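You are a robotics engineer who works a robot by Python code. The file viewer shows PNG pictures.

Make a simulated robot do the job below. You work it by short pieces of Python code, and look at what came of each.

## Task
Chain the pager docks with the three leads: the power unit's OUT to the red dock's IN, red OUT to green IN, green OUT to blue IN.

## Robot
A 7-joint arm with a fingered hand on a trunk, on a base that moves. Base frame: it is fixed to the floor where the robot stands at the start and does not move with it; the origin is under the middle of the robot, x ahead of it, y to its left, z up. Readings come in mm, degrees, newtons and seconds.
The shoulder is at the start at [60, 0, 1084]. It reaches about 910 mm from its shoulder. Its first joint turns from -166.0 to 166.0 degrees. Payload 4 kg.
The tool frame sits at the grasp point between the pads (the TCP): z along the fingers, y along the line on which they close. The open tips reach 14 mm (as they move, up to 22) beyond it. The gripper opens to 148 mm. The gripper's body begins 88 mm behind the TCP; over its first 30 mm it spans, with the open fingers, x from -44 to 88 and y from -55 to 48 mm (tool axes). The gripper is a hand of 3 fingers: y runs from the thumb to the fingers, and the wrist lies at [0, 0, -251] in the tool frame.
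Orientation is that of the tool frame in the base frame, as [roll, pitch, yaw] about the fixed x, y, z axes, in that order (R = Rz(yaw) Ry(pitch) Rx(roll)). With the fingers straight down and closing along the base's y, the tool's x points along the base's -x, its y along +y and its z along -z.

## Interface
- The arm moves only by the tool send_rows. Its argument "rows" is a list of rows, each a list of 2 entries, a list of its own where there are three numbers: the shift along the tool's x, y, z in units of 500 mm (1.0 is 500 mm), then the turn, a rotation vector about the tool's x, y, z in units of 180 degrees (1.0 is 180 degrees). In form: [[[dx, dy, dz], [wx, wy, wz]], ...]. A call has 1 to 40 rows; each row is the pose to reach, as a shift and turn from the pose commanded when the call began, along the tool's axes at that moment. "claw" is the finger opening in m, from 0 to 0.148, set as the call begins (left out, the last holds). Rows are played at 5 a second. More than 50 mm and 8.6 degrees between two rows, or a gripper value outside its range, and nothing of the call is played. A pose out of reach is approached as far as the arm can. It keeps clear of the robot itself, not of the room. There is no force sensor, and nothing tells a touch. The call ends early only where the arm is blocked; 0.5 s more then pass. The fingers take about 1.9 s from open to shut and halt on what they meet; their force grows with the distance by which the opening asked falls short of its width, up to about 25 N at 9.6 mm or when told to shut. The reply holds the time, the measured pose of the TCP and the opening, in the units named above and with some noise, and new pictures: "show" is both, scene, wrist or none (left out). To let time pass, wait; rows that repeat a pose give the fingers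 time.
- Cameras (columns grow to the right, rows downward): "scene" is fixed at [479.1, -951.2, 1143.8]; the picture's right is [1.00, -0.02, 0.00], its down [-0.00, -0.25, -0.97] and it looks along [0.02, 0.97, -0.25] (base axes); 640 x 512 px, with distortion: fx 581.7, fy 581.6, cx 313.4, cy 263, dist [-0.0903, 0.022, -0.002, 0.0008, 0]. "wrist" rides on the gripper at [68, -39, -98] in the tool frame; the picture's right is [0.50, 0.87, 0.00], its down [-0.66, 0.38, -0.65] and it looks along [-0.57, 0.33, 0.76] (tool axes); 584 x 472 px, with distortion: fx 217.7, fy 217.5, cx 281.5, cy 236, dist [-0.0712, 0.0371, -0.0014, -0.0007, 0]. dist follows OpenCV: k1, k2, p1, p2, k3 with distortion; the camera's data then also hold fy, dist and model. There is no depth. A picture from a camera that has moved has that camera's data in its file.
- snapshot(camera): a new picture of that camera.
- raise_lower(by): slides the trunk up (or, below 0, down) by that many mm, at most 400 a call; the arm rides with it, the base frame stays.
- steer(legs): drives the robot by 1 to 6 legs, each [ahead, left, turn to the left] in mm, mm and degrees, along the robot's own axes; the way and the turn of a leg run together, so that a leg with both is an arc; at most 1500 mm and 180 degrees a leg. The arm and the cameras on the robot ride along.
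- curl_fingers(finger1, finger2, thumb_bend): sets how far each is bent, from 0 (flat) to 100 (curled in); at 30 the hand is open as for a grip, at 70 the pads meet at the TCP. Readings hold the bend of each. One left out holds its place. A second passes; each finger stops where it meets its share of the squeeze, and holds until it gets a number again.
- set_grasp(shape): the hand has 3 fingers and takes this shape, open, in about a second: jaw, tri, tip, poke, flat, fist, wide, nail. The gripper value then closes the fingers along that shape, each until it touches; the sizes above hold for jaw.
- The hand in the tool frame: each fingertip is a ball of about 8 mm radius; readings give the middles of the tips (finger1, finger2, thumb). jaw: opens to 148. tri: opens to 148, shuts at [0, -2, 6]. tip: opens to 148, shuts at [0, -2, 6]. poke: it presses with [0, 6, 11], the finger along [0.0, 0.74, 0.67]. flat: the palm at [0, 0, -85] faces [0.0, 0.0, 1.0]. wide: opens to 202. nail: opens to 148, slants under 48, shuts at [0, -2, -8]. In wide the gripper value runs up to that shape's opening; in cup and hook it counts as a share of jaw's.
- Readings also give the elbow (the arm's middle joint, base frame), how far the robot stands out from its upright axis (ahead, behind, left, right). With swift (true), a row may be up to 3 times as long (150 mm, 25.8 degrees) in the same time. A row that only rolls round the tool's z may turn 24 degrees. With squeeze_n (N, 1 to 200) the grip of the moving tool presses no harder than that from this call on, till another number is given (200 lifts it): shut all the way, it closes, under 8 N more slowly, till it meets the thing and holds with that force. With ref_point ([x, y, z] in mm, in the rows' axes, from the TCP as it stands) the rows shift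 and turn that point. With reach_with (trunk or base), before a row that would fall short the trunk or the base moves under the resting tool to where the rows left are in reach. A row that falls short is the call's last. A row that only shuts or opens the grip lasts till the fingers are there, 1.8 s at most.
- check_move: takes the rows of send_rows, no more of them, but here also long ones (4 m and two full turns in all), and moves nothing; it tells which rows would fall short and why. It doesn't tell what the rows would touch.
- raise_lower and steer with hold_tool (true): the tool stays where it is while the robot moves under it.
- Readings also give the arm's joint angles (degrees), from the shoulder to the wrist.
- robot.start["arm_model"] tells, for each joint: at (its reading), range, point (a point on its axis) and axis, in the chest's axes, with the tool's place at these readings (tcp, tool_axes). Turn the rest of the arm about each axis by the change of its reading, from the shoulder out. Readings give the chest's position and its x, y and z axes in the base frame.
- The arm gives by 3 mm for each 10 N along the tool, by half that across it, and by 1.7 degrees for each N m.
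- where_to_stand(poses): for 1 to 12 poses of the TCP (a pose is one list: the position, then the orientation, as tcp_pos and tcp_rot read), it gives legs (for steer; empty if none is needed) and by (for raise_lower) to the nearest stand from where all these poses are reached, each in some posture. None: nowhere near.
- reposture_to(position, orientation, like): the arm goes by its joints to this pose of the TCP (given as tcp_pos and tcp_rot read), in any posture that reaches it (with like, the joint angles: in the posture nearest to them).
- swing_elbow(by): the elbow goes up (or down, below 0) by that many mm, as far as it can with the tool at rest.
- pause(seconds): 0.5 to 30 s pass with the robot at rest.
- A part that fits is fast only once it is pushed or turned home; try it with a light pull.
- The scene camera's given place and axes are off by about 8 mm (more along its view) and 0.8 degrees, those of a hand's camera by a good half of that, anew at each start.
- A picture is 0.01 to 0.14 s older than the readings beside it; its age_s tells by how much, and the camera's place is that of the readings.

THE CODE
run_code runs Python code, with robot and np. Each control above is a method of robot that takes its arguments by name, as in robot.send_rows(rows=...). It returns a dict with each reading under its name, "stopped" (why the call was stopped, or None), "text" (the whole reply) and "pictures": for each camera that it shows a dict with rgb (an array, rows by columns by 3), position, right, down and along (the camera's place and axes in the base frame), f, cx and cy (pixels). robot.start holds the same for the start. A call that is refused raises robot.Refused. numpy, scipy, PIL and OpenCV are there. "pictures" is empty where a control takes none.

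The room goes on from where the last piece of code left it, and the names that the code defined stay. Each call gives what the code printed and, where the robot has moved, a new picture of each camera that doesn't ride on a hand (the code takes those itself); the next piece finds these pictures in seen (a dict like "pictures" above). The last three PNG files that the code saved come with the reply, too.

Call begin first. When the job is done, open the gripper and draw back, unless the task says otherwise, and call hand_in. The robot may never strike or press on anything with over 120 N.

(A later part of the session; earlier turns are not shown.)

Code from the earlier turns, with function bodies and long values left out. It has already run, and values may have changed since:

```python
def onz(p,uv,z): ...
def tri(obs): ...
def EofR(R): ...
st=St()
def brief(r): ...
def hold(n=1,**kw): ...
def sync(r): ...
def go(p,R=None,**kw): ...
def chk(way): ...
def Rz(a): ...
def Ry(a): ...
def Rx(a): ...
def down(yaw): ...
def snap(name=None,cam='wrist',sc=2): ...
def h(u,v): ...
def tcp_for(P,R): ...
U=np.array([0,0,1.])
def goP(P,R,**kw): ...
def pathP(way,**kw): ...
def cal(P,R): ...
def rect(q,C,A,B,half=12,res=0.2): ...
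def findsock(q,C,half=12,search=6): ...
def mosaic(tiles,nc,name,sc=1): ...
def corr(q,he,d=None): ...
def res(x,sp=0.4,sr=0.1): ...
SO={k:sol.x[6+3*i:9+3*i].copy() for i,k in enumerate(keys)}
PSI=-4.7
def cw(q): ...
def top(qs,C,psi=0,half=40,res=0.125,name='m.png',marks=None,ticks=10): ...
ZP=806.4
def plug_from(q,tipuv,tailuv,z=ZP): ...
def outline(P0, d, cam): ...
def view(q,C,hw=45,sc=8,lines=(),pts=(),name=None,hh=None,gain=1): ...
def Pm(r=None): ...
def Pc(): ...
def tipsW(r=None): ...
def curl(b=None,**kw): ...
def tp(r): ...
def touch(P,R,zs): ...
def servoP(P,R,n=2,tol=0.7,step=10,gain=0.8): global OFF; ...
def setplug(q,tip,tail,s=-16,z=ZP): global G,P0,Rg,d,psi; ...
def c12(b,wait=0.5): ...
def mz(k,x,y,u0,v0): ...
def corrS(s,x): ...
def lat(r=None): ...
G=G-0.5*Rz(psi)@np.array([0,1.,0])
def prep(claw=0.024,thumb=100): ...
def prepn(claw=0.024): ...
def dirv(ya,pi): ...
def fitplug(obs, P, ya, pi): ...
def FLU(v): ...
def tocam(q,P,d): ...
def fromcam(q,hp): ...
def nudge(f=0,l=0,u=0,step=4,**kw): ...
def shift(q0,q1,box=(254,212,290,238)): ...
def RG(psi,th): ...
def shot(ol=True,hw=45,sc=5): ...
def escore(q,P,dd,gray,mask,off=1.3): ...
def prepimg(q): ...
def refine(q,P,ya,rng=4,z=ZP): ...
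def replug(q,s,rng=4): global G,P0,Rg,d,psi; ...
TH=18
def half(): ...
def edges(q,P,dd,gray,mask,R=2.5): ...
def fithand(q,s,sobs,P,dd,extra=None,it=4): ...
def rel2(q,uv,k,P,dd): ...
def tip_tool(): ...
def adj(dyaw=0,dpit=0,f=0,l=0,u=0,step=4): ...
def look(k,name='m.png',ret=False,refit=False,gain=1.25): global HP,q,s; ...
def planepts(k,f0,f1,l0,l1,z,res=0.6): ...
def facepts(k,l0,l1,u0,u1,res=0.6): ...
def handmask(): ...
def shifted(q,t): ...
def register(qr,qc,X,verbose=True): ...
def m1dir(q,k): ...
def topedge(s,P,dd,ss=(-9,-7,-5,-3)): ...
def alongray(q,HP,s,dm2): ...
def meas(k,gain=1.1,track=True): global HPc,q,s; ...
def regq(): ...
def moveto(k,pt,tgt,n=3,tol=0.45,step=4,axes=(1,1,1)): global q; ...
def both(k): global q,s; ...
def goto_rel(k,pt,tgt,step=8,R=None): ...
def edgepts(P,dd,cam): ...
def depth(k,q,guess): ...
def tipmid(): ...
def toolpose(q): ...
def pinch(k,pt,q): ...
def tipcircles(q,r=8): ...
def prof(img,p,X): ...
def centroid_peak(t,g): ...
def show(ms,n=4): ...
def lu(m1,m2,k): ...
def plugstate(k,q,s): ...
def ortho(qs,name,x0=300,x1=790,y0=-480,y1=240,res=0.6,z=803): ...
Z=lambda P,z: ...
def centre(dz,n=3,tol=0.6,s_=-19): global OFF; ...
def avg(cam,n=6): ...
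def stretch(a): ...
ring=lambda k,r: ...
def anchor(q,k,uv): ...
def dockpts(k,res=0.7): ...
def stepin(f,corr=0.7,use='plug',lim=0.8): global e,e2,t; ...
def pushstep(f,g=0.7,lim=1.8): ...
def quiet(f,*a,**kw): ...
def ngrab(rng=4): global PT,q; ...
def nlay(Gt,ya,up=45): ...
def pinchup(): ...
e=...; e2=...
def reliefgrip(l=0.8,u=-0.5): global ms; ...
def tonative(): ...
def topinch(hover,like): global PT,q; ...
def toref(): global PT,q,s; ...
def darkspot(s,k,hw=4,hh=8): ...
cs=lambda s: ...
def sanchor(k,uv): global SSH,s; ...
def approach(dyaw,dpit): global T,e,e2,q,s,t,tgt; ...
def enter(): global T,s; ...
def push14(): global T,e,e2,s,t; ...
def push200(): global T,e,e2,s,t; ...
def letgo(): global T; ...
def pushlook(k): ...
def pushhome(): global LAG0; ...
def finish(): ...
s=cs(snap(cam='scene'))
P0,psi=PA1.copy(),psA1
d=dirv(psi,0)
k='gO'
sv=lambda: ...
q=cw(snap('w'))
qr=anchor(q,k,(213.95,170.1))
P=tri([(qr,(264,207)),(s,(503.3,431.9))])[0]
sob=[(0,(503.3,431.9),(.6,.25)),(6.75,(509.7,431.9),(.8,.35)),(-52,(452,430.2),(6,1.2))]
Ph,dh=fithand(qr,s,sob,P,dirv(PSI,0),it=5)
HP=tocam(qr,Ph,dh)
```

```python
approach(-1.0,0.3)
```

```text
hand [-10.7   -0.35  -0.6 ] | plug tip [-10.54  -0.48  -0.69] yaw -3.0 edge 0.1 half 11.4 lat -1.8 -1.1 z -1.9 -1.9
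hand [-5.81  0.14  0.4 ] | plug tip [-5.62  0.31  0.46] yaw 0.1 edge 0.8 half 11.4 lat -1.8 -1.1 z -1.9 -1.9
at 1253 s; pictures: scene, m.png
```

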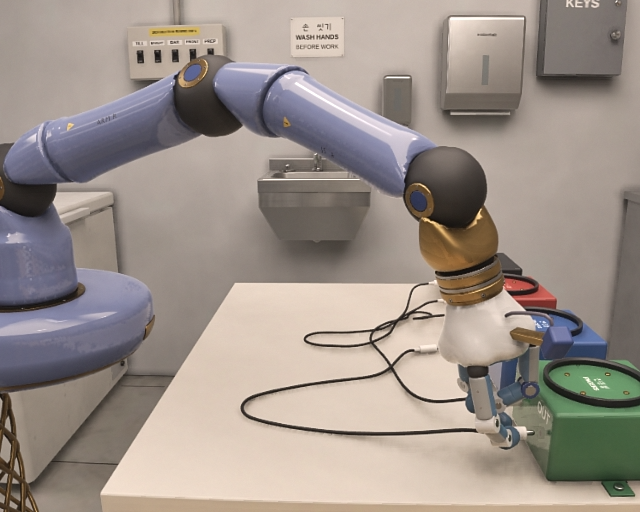

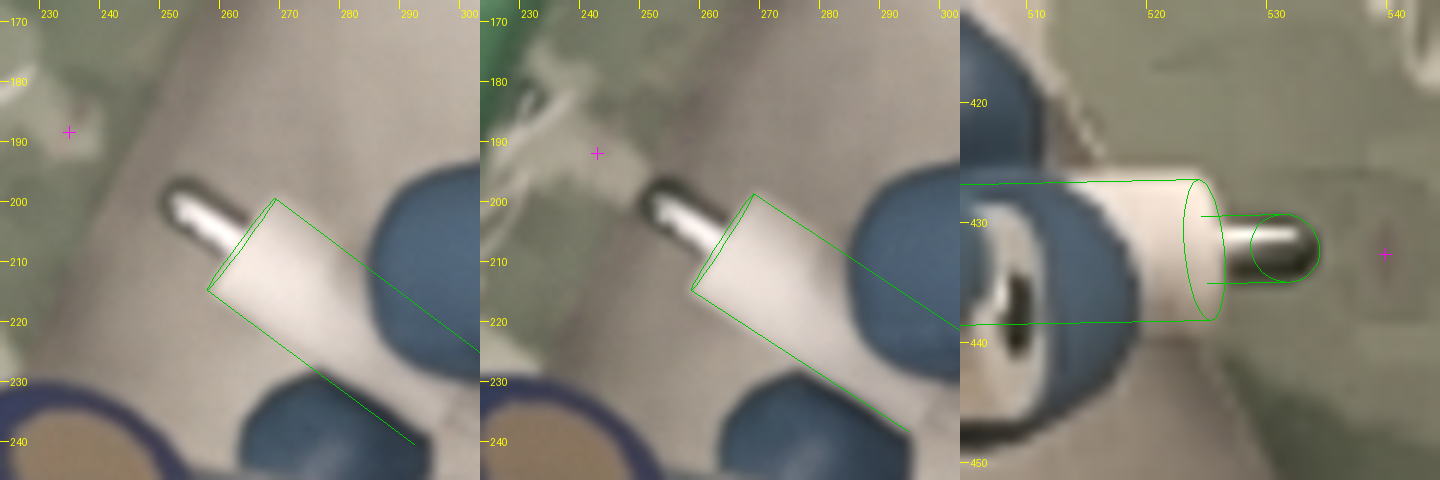

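```python
enter()
```

```text
hand [-3.12 -0.42  0.09] | plug tip [-3.05 -0.32  0.07] yaw -0.5 edge 0.7 half 11.4 lat -1.8 -1.1 z -1.9 -1.9
hand [-1.33 -0.23  0.34] | plug tip [-1.32 -0.09  0.32] yaw -0.4 edge 0.5 half 11.4 lat -1.8 -1.1 z -1.9 -1.9
hand [-1.31 -0.21  0.31] | plug tip [-1.28 -0.06  0.26] yaw -0.4 edge 0.6 half 11.4 lat -1.8 -1.1 z -1.9 -1.9
hand [-0.22 -0.31  0.15] | plug tip [-0.21 -0.16  0.1 ] yaw -0.3 edge 0.7 half 11.4 lat -1.8 -1.1 z -1.9 -1.9
hand [ 0.86 -0.17 -0.34] | plug tip [ 0.78  0.07 -0.34] yaw -0.2 edge 0.9 half 11.8 lat -1.8 -1.9 z -1.9 -2.4
hand [ 1.67 -0.18  0.43] | plug tip [ 1.19 -0.48  0.07] yaw -2.7 edge 0.2 half 11.8 lat -1.8 -1.9 z -1.9 -2.4
hand [ 2.58 -0.2   0.24] | plug tip [ 1.5  -0.38 -0.1 ] yaw -2.4 edge 0.4 half 11.4 lat -1.8 -0.5 z -1.9 -2.1
at 1260 s; pictures: scene, m.png
```

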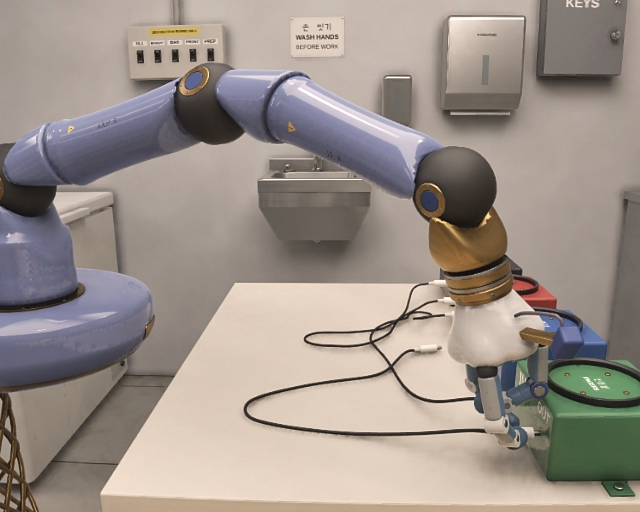

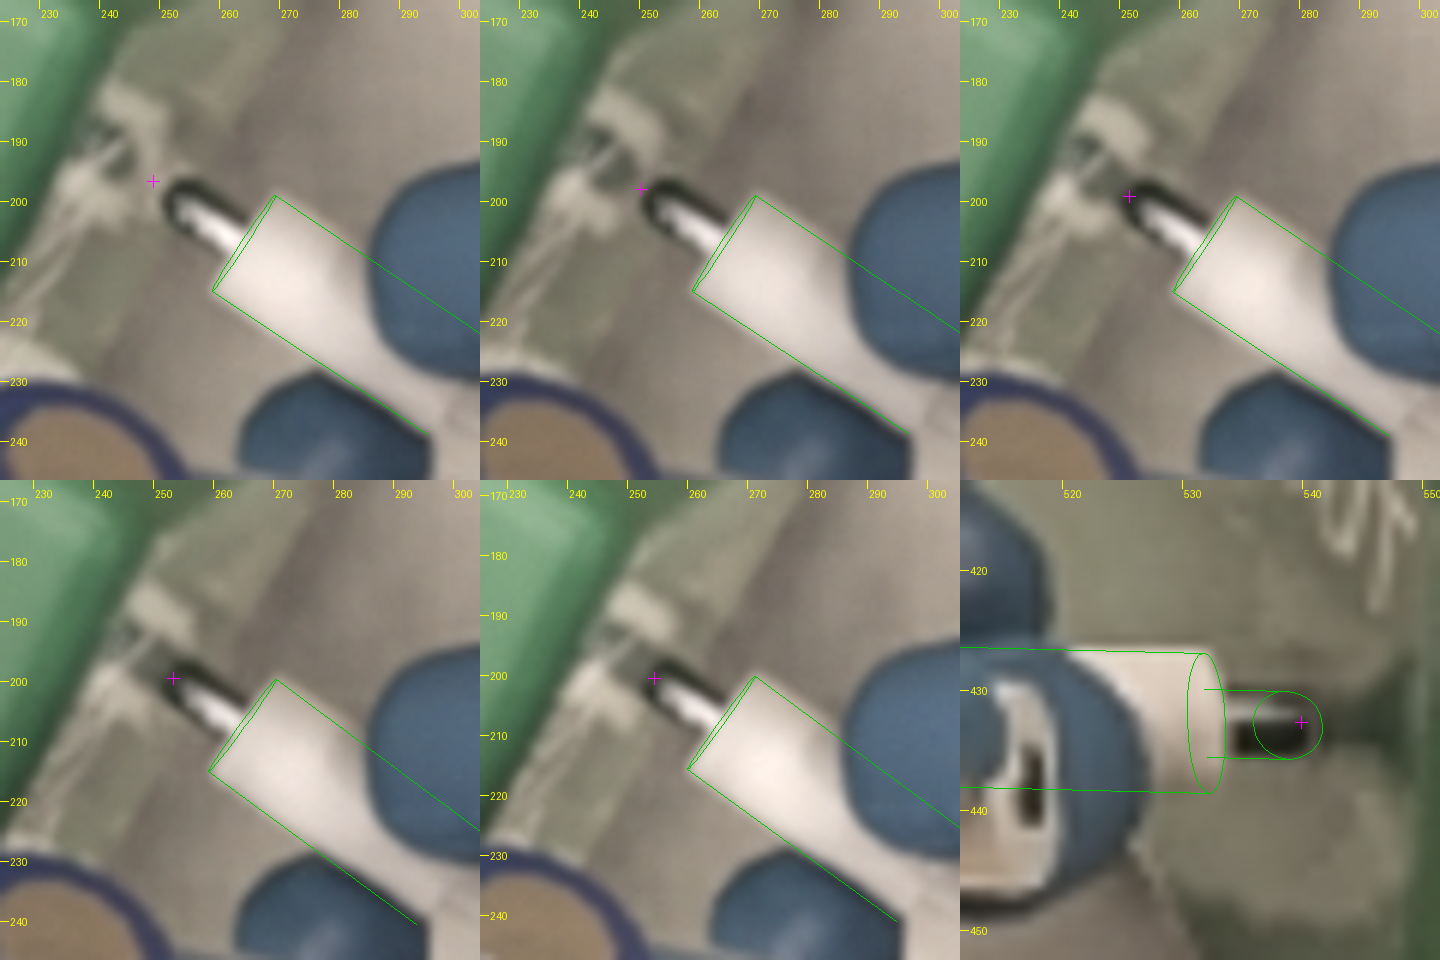

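```python
push14()
if e2[0]>2.8 and e[0]-e2[0]<2.5: push200()
```

```text
c 90 [71.0, 71.0, 100.0] [[11.4, 4.7, -1.9], [-11.5, 4.6, -1.7]] [844.2  843.92]
hand [ 2.21 -0.38  0.37] | plug tip [ 2.1  -0.26  0.21] yaw -0.6 edge 0.5 half 11.4 lat -1.6 -1.8 z -1.9 -1.7
hand [3.48 0.42 0.67] | plug tip [ 2.93 -0.13  0.09] yaw -2.4 edge 0.2 half 10.4 lat -0.7 -0.6 z -1.4 -1.1
hand [4.09 0.33 0.2 ] | plug tip [ 3.   -0.12 -0.34] yaw -2.0 edge 0.6 half 10.4 lat -0.7 -0.6 z -1.4 -1.1
hand [4.69 0.56 0.6 ] | plug tip [3.17 0.04 0.  ] yaw -2.1 edge 0.2 half 10.6 lat -0.7 -0.0 z -1.4 -1.2
hand [5.09 0.33 0.5 ] | plug tip [ 3.07 -0.16 -0.12] yaw -2.4 edge 0.3 half 10.6 lat -0.7 -0.0 z -1.4 -1.2
c 90 [71.0, 71.0, 100.0] [[9.8, 4.2, -0.7], [-11.2, 4.9, -0.9]] [842.82 842.68]
hand [4.69 0.33 0.41] | plug tip [ 3.78 -0.15 -0.17] yaw -2.2 edge 0.3 half 10.5 lat -1.3 -1.4 z -0.7 -0.9
hand [5.79 0.54 0.1 ] | plug tip [ 4.4   0.37 -0.31] yaw -0.8 edge 0.5 half 10.5 lat -1.3 -1.4 z -0.7 -0.9
hand [6.65 0.27 0.77] | plug tip [ 5.07 -0.27  0.17] yaw -1.6 edge 0.3 half 10.5 lat -1.3 -1.4 z -0.7 -0.9
hand [7.23 0.09 0.87] | plug tip [ 5.07 -0.54  0.23] yaw -1.6 edge 0.4 half 10.5 lat -1.3 -1.4 z -0.7 -0.9
hand [ 7.64 -0.29  0.08] | plug tip [ 5.16 -0.47 -0.27] yaw -0.6 edge 0.2 half 10.5 lat -1.3 -1.4 z -0.7 -0.9
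hand [ 8.64 -0.62  0.31] | plug tip [ 5.41 -0.5   0.16] yaw 0.3 edge -0.0 half 9.9 lat -1.3 0.3 z -0.7 -1.6
at 1273 s; pictures: scene, m.png
```

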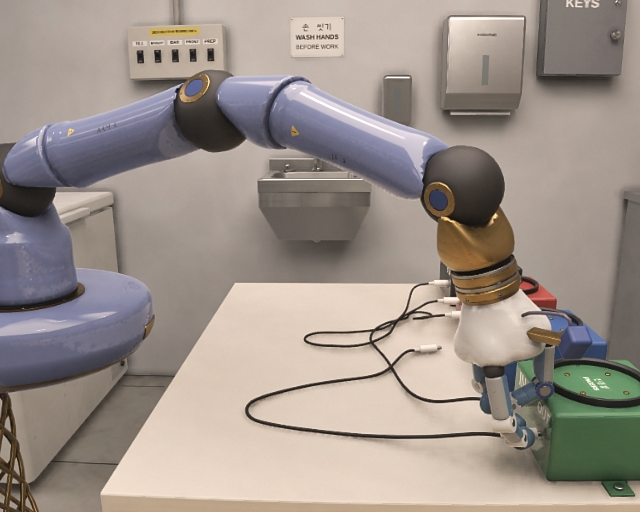

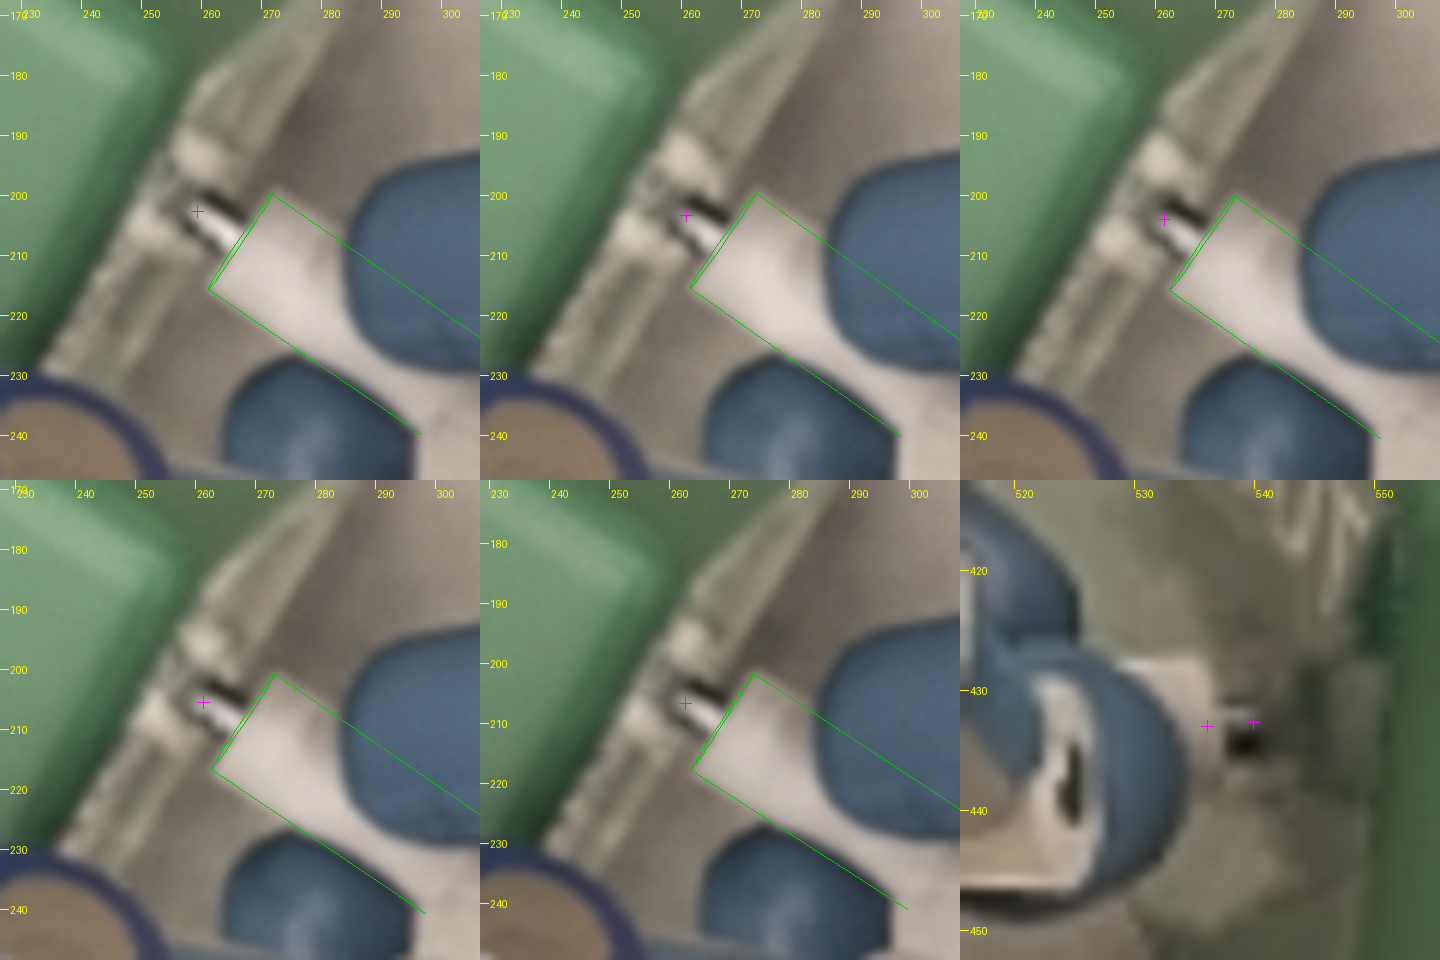

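```python
letgo()
```

```text
c 64 [64.0, 64.0, 100.0] [[16.0, 10.1, 5.3], [-16.4, 9.6, 5.0]] [835.99 836.27]
half 16.2 lat 0.7 0.1 z 5.3 5.0
[4.61 0.3  0.4  0.4  0.43]
at 1279 s; pictures: scene, m.png
```

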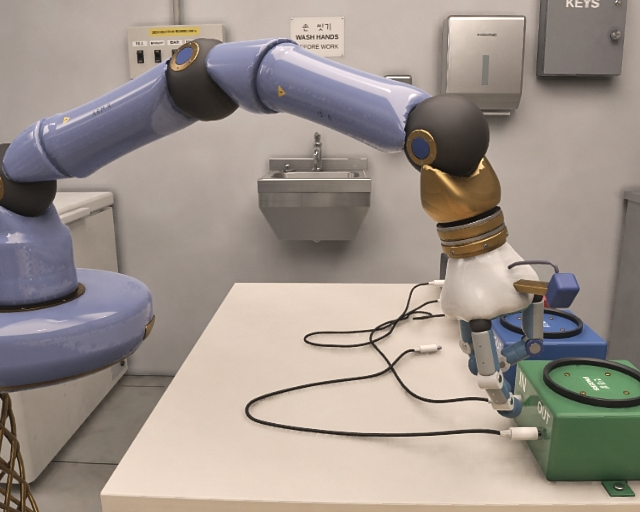

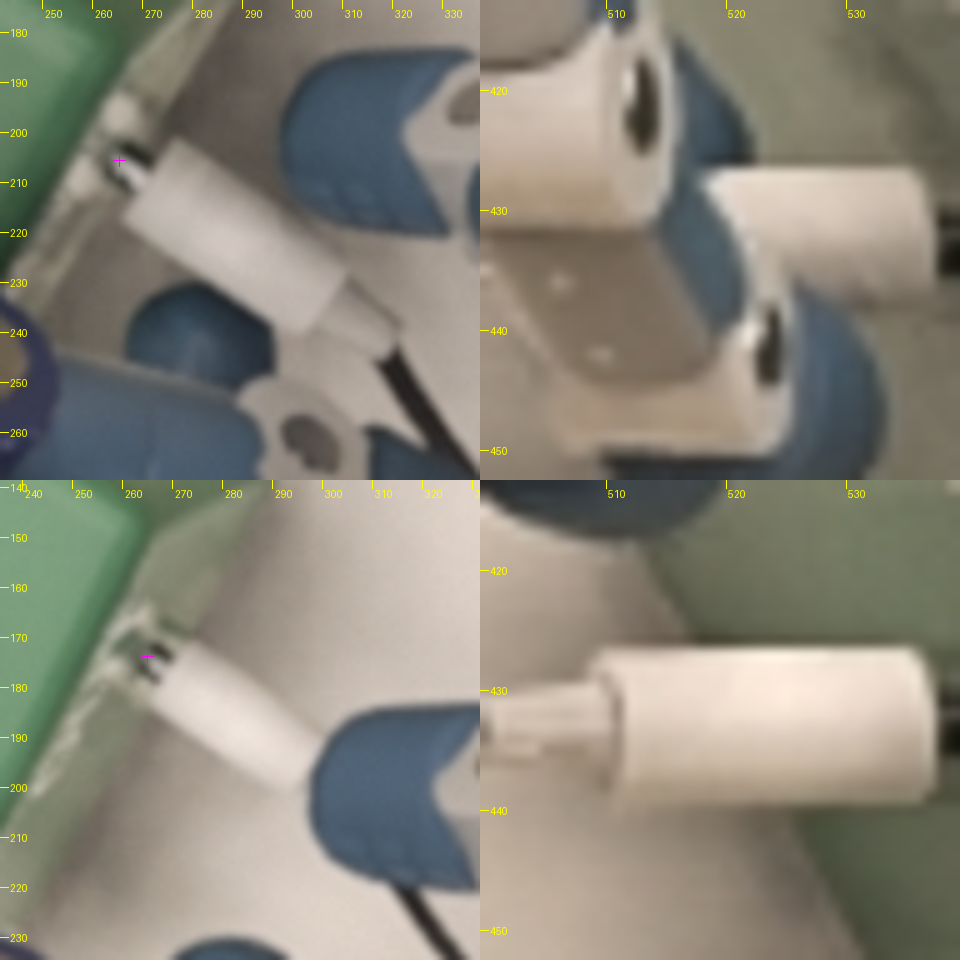

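```python
reliefgrip(l=1.5,u=0.6)
```

```text
nail [68.0, 68.0, 56.0] [[18.8, 11.4, -7.7], [-18.7, 10.8, -8.4], [0.1, -21.0, -7.6]] gap 26.9
prep [68.0, 68.0, 100.0] [[18.8, 11.4, -7.7], [-18.7, 10.8, -8.4], [-0.4, 27.8, -37.8]] gap 24.4
pinch at [-37.4    0.97  11.74]
pinch at [-37.4    2.05   0.97]
pinch [-44.64   2.01   1.59] lag 0.9 | gap 4.37 m1 front 0.1 rear -0.2 | m2 front 0.4 rear 0.4 half 18.8 lat 0.5 0.0 z -7.7 -8.4
c 88 [73.0, 73.0, 100.0] [[8.7, 5.3, -7.4], [-7.9, 4.3, -7.7]] [841.96 842.55]
pinch [-38.99   1.54   3.2 ] lag 1.3 | gap 4.30 m1 front 0.3 rear 0.4 | m2 front 0.4 rear 0.6 half 8.3 lat 0.2 -0.2 z -7.4 -7.7
c 88 [73.0, 73.0, 100.0] [[8.6, 3.9, -5.3], [-7.9, 3.6, -5.1]] [840.37 840.26]
pinch [-38.     1.57   1.02] lag 2.2 | gap 4.39 m1 front -0.1 rear -0.5 | m2 front -0.3 rear -0.6 half 8.2 lat -0.9 -0.8 z -5.3 -5.1
at 1302 s; pictures: scene, m.png
```

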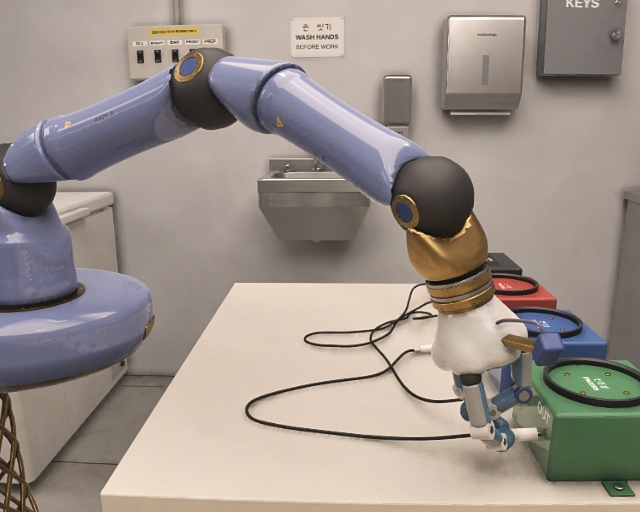

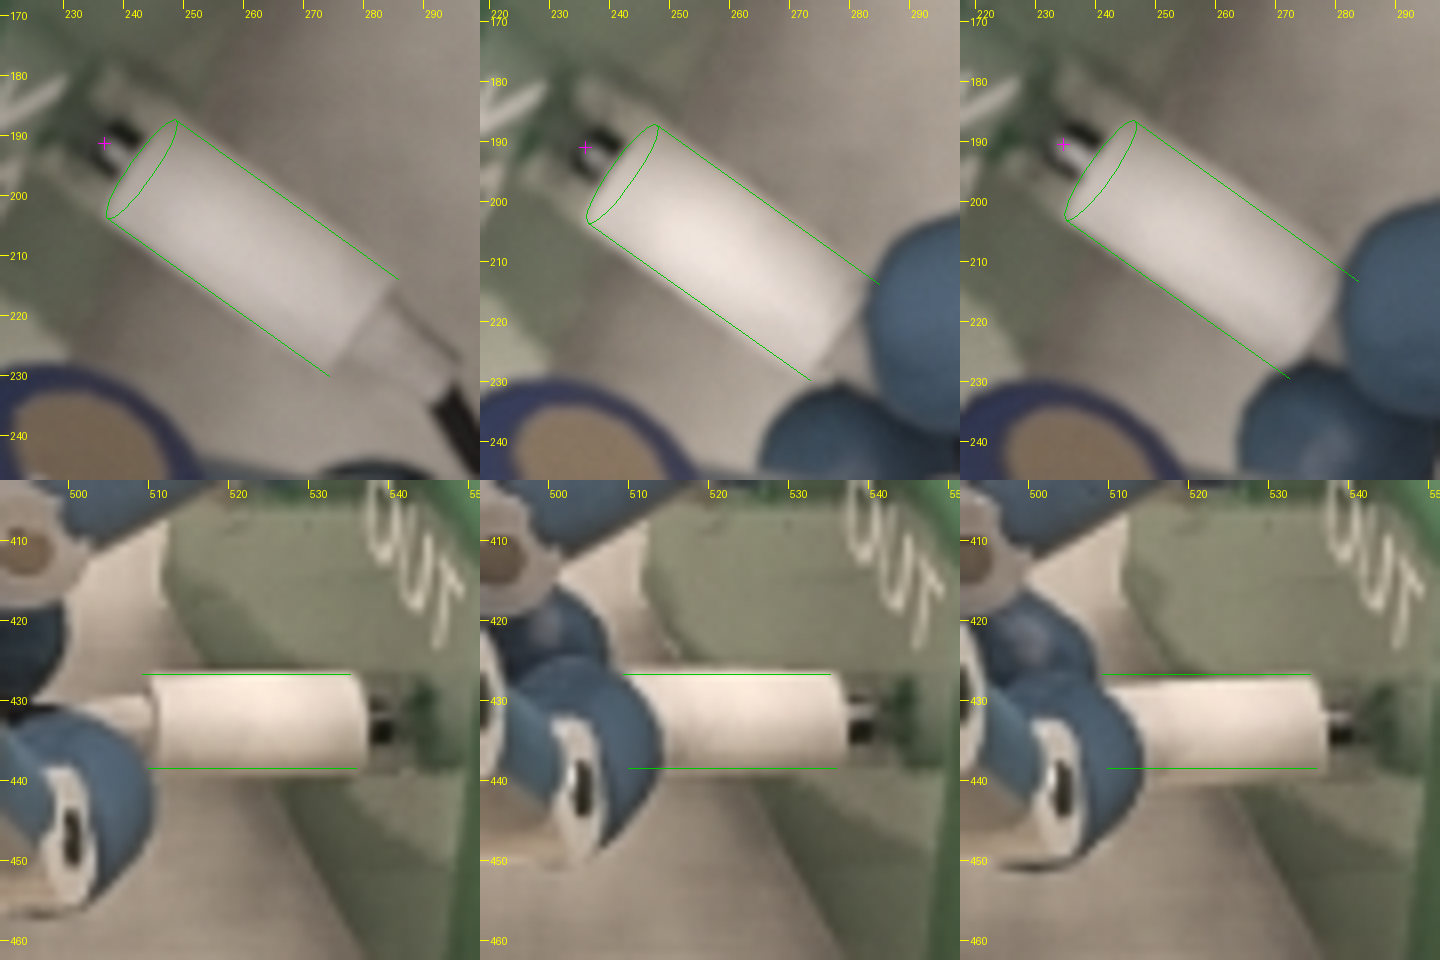

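```python
TM=np.array([0.2,0.45]); pushhome()
```

```text
nudge 0 [0.21 1.22]
pinch [-38.24   1.18   2.07] lag 2.4 | gap 4.33 m1 front -0.1 rear -0.3 | m2 front 0.2 rear -0.5 half 8.2 lat -0.9 -0.8 z -5.3 -5.1
  nudge 0.3 [-0.02  1.18]
pinch [-38.08   1.39   3.41] lag 2.5 | gap 4.28 m1 front 0.2 rear 0.2 | m2 front 0.4 rear 0.4 half 8.2 lat -0.9 -0.8 z -5.3 -5.1
  nudge 1.2 [-0.14  0.14]
pinch [-37.4    1.02   4.17] lag 3.1 | gap 4.18 m1 front 0.2 rear 0.3 | m2 front 0.4 rear 0.5 half 8.2 lat -0.9 -0.8 z -5.3 -5.1
  nudge 1.2 [-0.12  0.05]
pinch [-38.27   2.01   3.  ] lag 3.8 | gap 4.30 m1 front 0.3 rear 0.3 | m2 front 0.4 rear 0.4 half 8.0 lat 0.8 0.7 z -4.3 -4.6
  nudge 1.2 [-0.22  0.16]
pinch [-37.56   1.31   3.21] lag 4.0 | gap 4.28 m1 front 0.0 rear -0.1 | m2 front 0.4 rear 0.4 half 8.2 lat 0.9 0.7 z -4.7 -4.6
  nudge 1.2 [ 0.36 -0.12]
pinch [-36.85   1.61   2.55] lag 4.7 | gap 4.24 m1 front 0.1 rear 0.0 | m2 front 0.4 rear 0.4 half 7.7 lat 1.2 1.1 z -4.1 -3.6
  nudge 1.2 [ 0.2  -0.04]
pinch [-36.19   1.4    2.53] lag 5.2 | gap 4.07 m1 front 0.1 rear -0.1 | m2 front 0.4 rear 0.4 half 7.7 lat 1.2 1.1 z -4.1 -3.6
  nudge 1.2 [ 0.36 -0.1 ]
pinch [-33.67   1.62   3.03] lag 4.1 | gap 1.44 m1 front 0.3 rear 0.4 | m2 front 0.4 rear 0.4 half 8.1 lat 0.5 1.1 z -4.1 -3.6
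  nudge 1.2 [-0.35  0.22]
pinch [-31.81   1.57   2.  ] lag 3.4 | gap 3.93 m1 front -0.0 rear -0.0 | m2 front 0.4 rear 0.3 half 8.1 lat 0.5 1.1 z -4.1 -3.6
at 1309 s; pictures: scene, m.png
```

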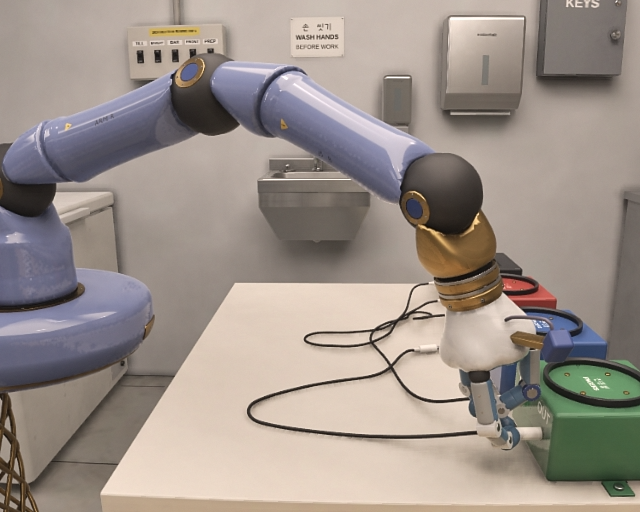

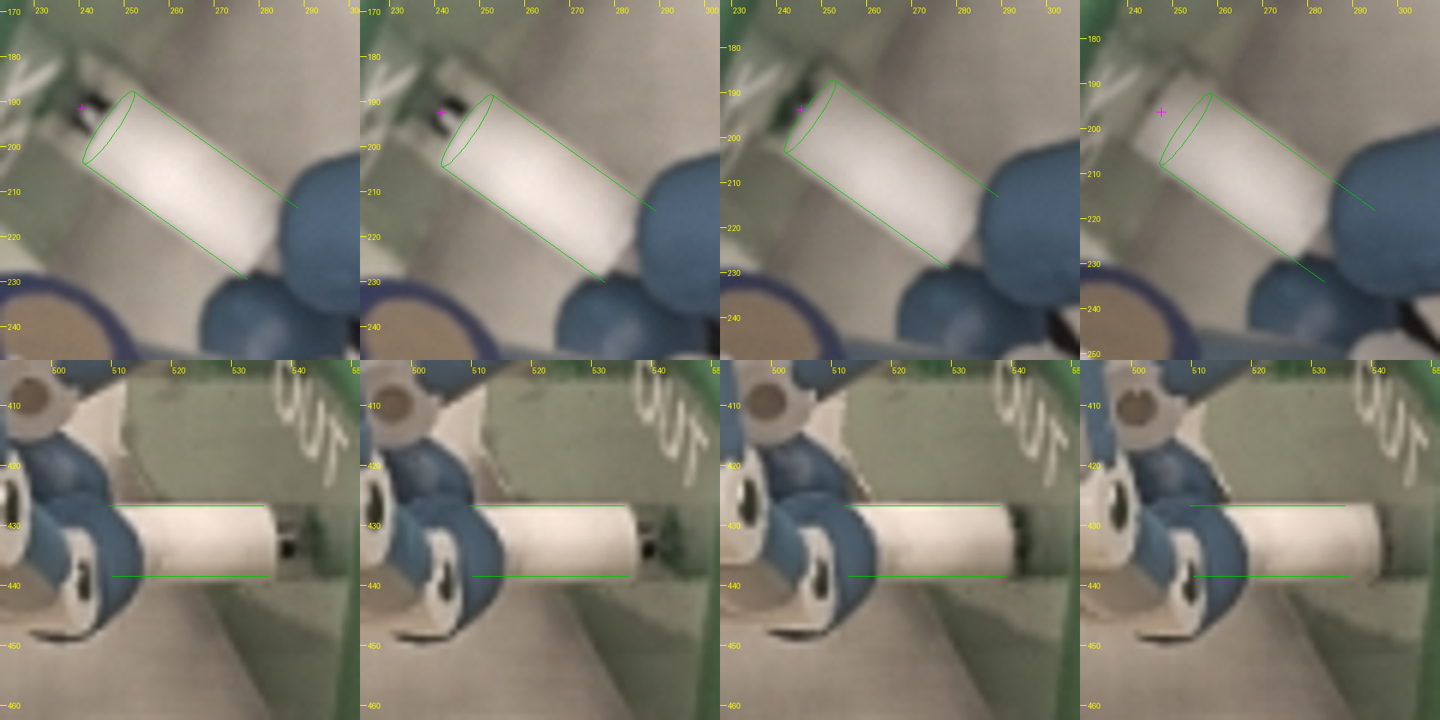

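```python
finish()
```

```text
pinch [-32.97   1.22   2.56] lag 4.6 | gap 3.82 m1 front 0.1 rear 0.1 | m2 front 0.4 rear 0.4 half 8.0 lat 2.6 1.1 z -4.2 -3.6
pinch [-32.69   1.34   2.88] lag 5.6 | gap 3.94 m1 front 0.1 rear 0.2 | m2 front 0.4 rear 0.4 half 8.0 lat 2.6 1.1 z -4.2 -3.6
pinch [-33.04   1.55   3.34] lag 6.1 | gap 4.41 m1 front 0.1 rear 0.0 | m2 front 0.4 rear 0.4 half 8.4 lat 3.0 2.0 z -4.2 -4.2
pinch [-33.21   2.42   4.  ] lag 2.5 | gap 4.26 m1 front 0.3 rear 0.4 | m2 front 0.4 rear 0.5 half 8.2 lat -0.0 -0.6 z -5.5 -5.1
pinch [-32.69   2.22   2.19] lag 0.6 | gap 3.61 m1 front 0.1 rear 0.3 | m2 front 0.4 rear 0.4 half 7.5 lat -2.3 -3.1 z -4.8 -4.8
c 60 [60.0, 60.0, 100.0] [[22.9, 13.4, 5.6], [-23.0, 12.9, 6.3]] [828.09 827.53]
pinch [-45.4    2.07  32.85] lag 1.8 | gap 3.50 m1 front 0.4 rear 0.5 | m2 front 0.4 rear 0.4 half 22.9 lat 0.2 -0.3 z 5.6 6.3
at 1318 s; pictures: scene, m.png
```

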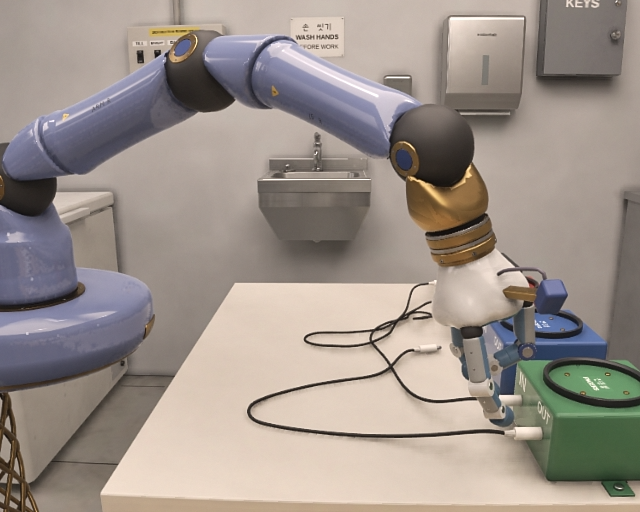

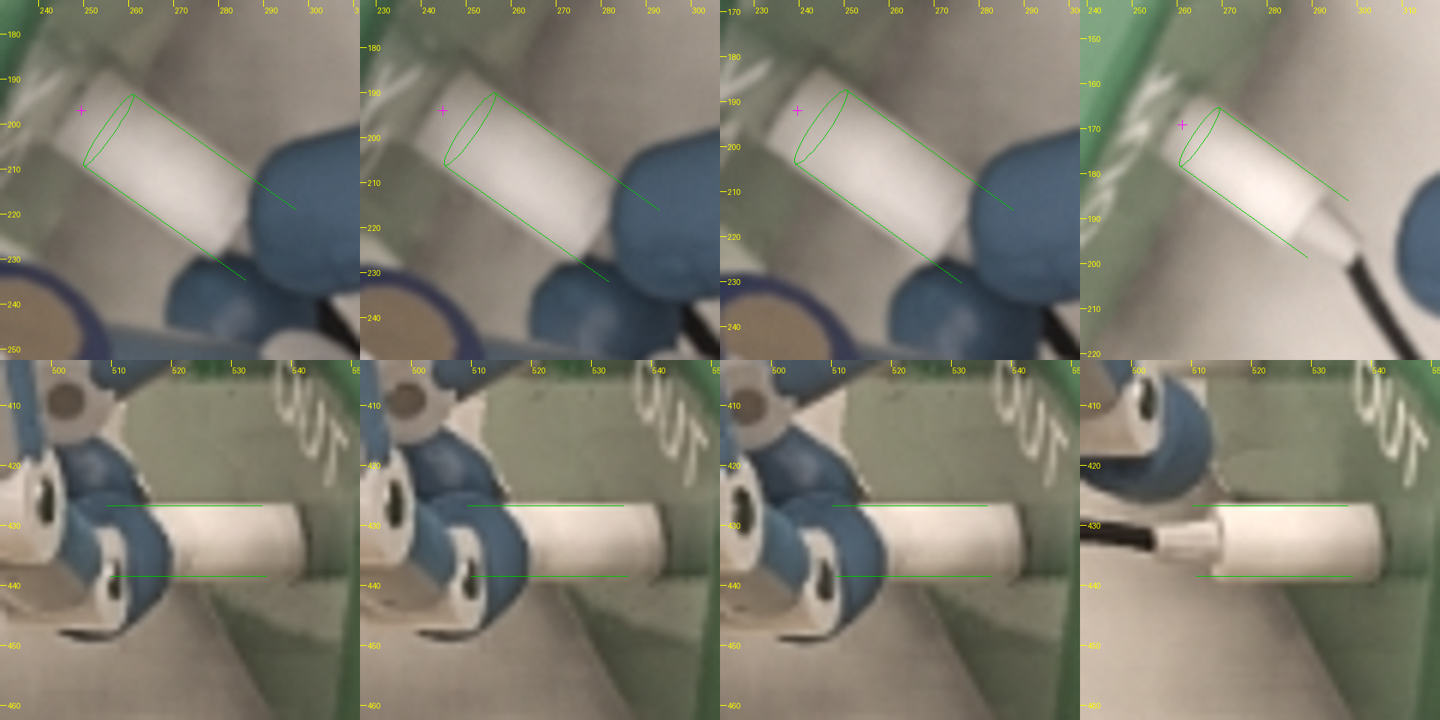

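```python
nudge(-60,40,40,step=15)
nudge(-30,80,30,step=20)
hold(1,squeeze_n=200); robot.curl_fingers(finger1=55,finger2=55); robot.set_grasp(shape='nail'); hold(4,claw=0.030,squeeze_n=8)
r=robot.steer(legs=[[0,40,0]]); sync(r); print(r['robot x, y, heading'],r['stopped'])
SSH=np.zeros(3); s=cs(snap(cam='scene')); a=onz(s,(439.5,347.8),ZP); b=onz(s,(415,350.3),ZP); print(a,b)
PT=np.array([0,-4.3,-8.]); R=down(8); k='bI'
r=robot.reposture_to(position=list(tcp_for(np.array([590,-170,945.]),R)),orientation=list(EofR(R)),like=[10,40,-10,85,10,55,-90]); sync(r); brief(r)
goP(Z((a+b)/2,875),R,step=20); hold(1); q=cw(snap('w'))
```

```text
[9.7, -86.5, 0.0] None
[ 681.51 -150.49  806.4 ] [ 642.89 -157.81  806.4 ]
t 1332.2 pos [589.2, -167.0, 936.9] rot [-179.9, 0.2, -172.1] gap 29.6 stop None J [11.3, 35.6, 3.6, 83.8, -2.3, 60.5, -105.0]
at [661.5, -148.5, 865.8] [180.0, -0.1, -172.1] err [-0.1  1.4 -1.2] 0.14 gap 29.6 J [8.1, 53.4, 3.7, 63.9, -3.3, 62.9, -102.1]
at 1334 s; pictures: scene, w.png
```

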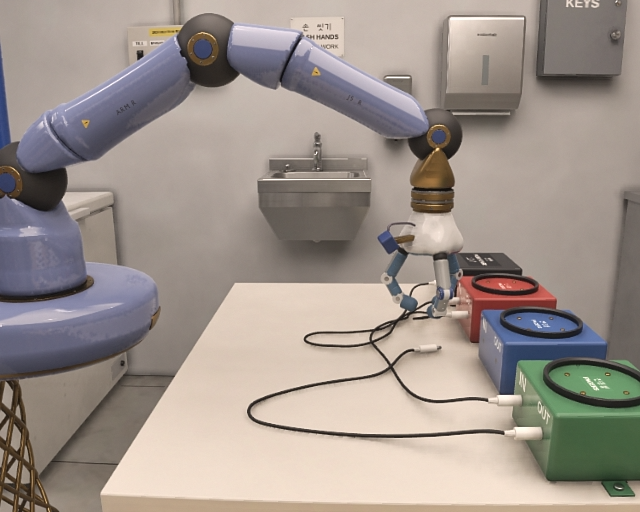

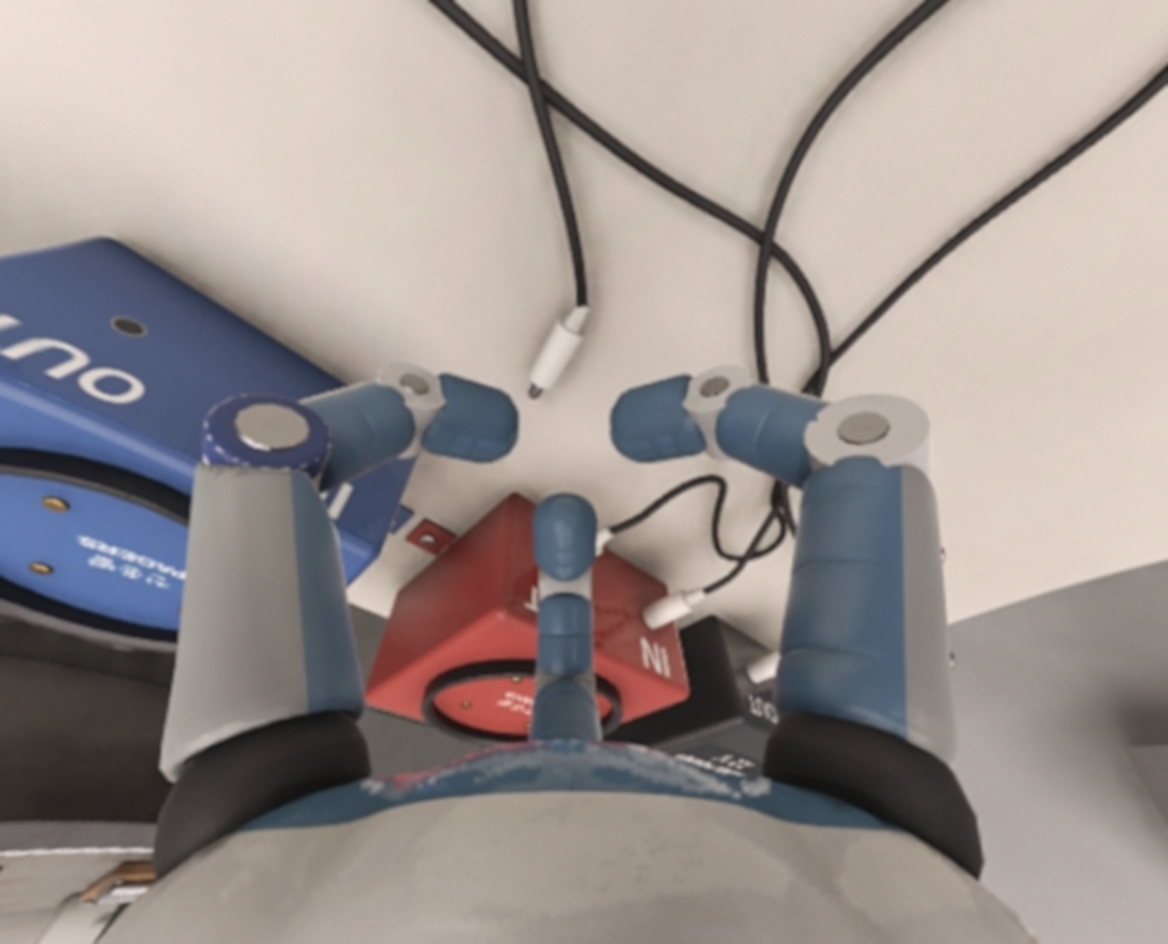

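```python
setplug(q,h(535,392),h(584,308),-13); replug(q,-13,4)
R=down(psi); p=tcp_for(G+2.5*U,R); kn=p+R@np.array([-52,30,-40.]); print(FLU(kn-SO['rO']))
view(q,G,40,8,outline(P0,d,q['position']),name='m.png')
```

```text
len 40.99164194480803
plug [ 676.67 -148.41  806.4 ] 9.0
refine: moved [ 1.07 -0.24  0.  ] dyaw 0.5 score 28.4
plug [ 677.74 -148.65  806.4 ] 9.5
[-26.72 -18.08   2.55]
at 1334 s; pictures: m.png
```

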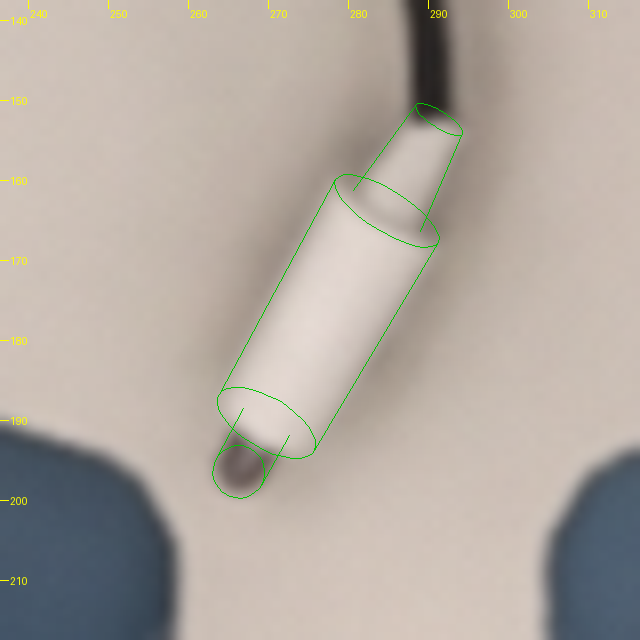

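```python
G=P0-19*d; Rg=RG(psi,TH)
T=[]; topinch([610,-160,940.],[-15,45,-40,90,48,45,130])
```

```text
nail [68.0, 68.0, 56.0] [[19.1, 11.7, -7.9], [-17.8, 10.6, -7.7], [-0.1, -22.3, -7.6]] gap 26.8
prep [68.0, 68.0, 100.0] [[19.1, 11.7, -7.9], [-17.8, 10.6, -7.7], [-0.5, 29.2, -38.3]] gap 24.8
t 1349.3 pos [618.0, -158.0, 937.5] rot [-162.0, 0.0, -80.7] gap 25.0 stop None J [-20.7, 36.1, -43.0, 96.7, 44.5, 45.9, 128.8]
every row is in reach
fingertips at the last pose, as now bent (base frame): [[708.0, -220.0, 841.0], [711.0, -183.0, 841.0], [684.0, -199.0, 864.0]]
at [657.9, -149.8, 874.8] [-162.0, -0.1, -80.7] err [ 0.93 -0.17  0.52] 0.22 gap 24.8 J [-16.5, 46.5, -37.6, 89.7, 49.8, 42.6, 127.9]
refine: moved [-2.56 -1.46  0.  ] dyaw -0.5 score 26.5
plug [ 675.18 -150.11  806.4 ] 9.0
  err [ 0.18  0.49 -5.44] psi 8.9
  err [ 0.13  0.36 -1.12] psi 9.1
  err [-0.07  0.84 -0.71] psi 8.9
at 1355 s; pictures: scene, w.png, m.png
```

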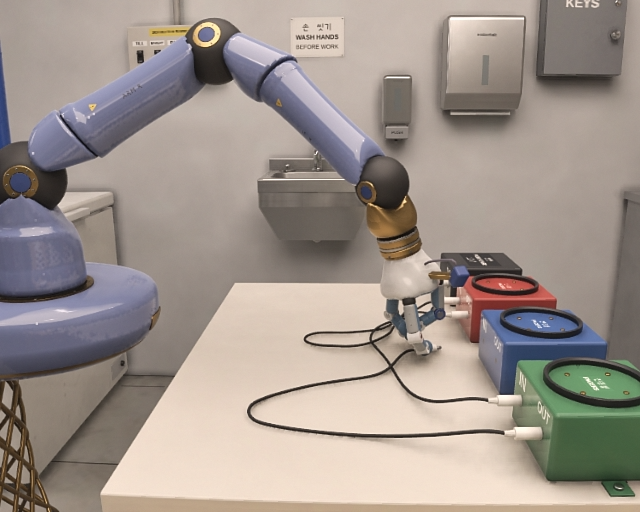

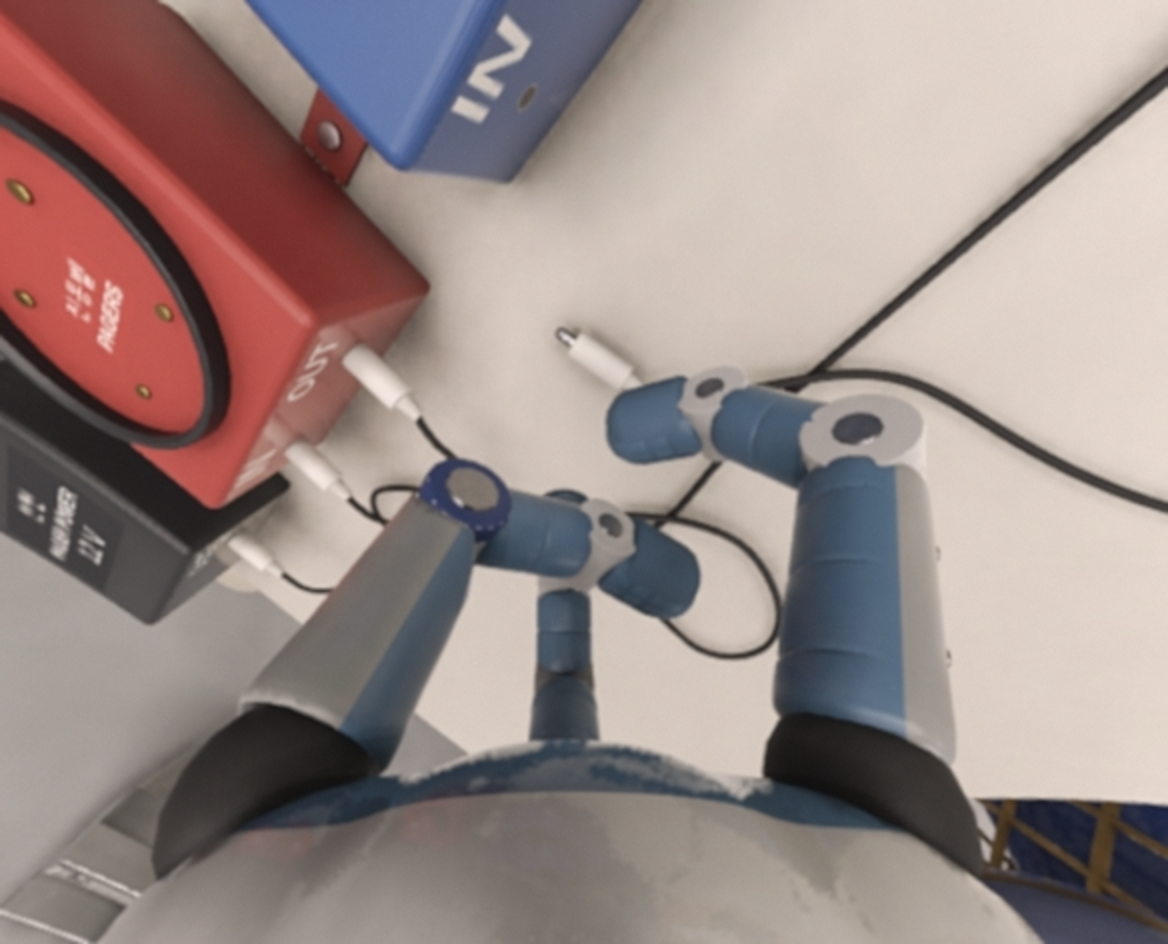

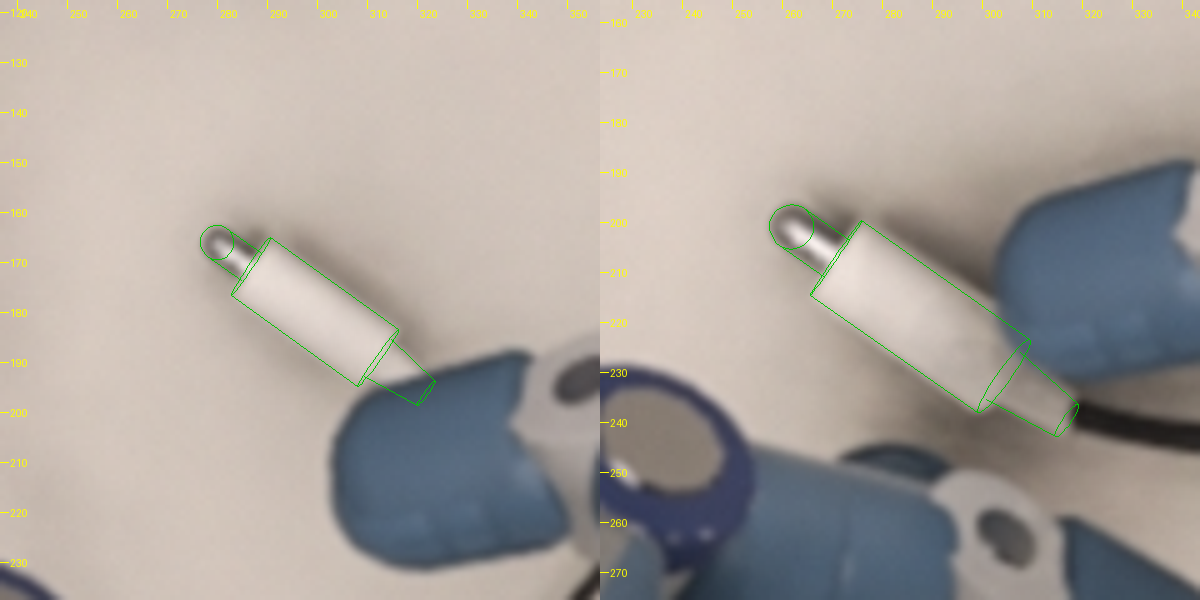

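```python
go(st.p+0.4*U,quiet=True); T=[]; pinchup()
```

```text
[ 1.19 -2.95  3.43] [811.69 811.71 835.17]
c 86 [71.0, 71.0, 100.0] [[11.1, 6.9, -5.0], [-12.6, 5.6, -5.0]] [810.78 811.09]
half 11.8 lat 0.4 -1.5 z -5.0 -5.0
c 90 [71.0, 71.0, 100.0] [[11.3, 5.2, -2.8], [-11.8, 6.7, -3.4]] [810.51 810.53]
half 11.6 lat -1.1 -0.1 z -2.8 -3.4
c 90 [71.0, 70.0, 100.0] [[10.9, 3.7, -4.0], [-12.5, 6.3, -2.1]] [814.01 811.32]
half 11.7 lat -2.2 -0.8 z -4.0 -2.1
half 11.7 lat -2.2 -0.8 z -4.0 -2.1
at 1364 s; pictures: scene, m.png
```

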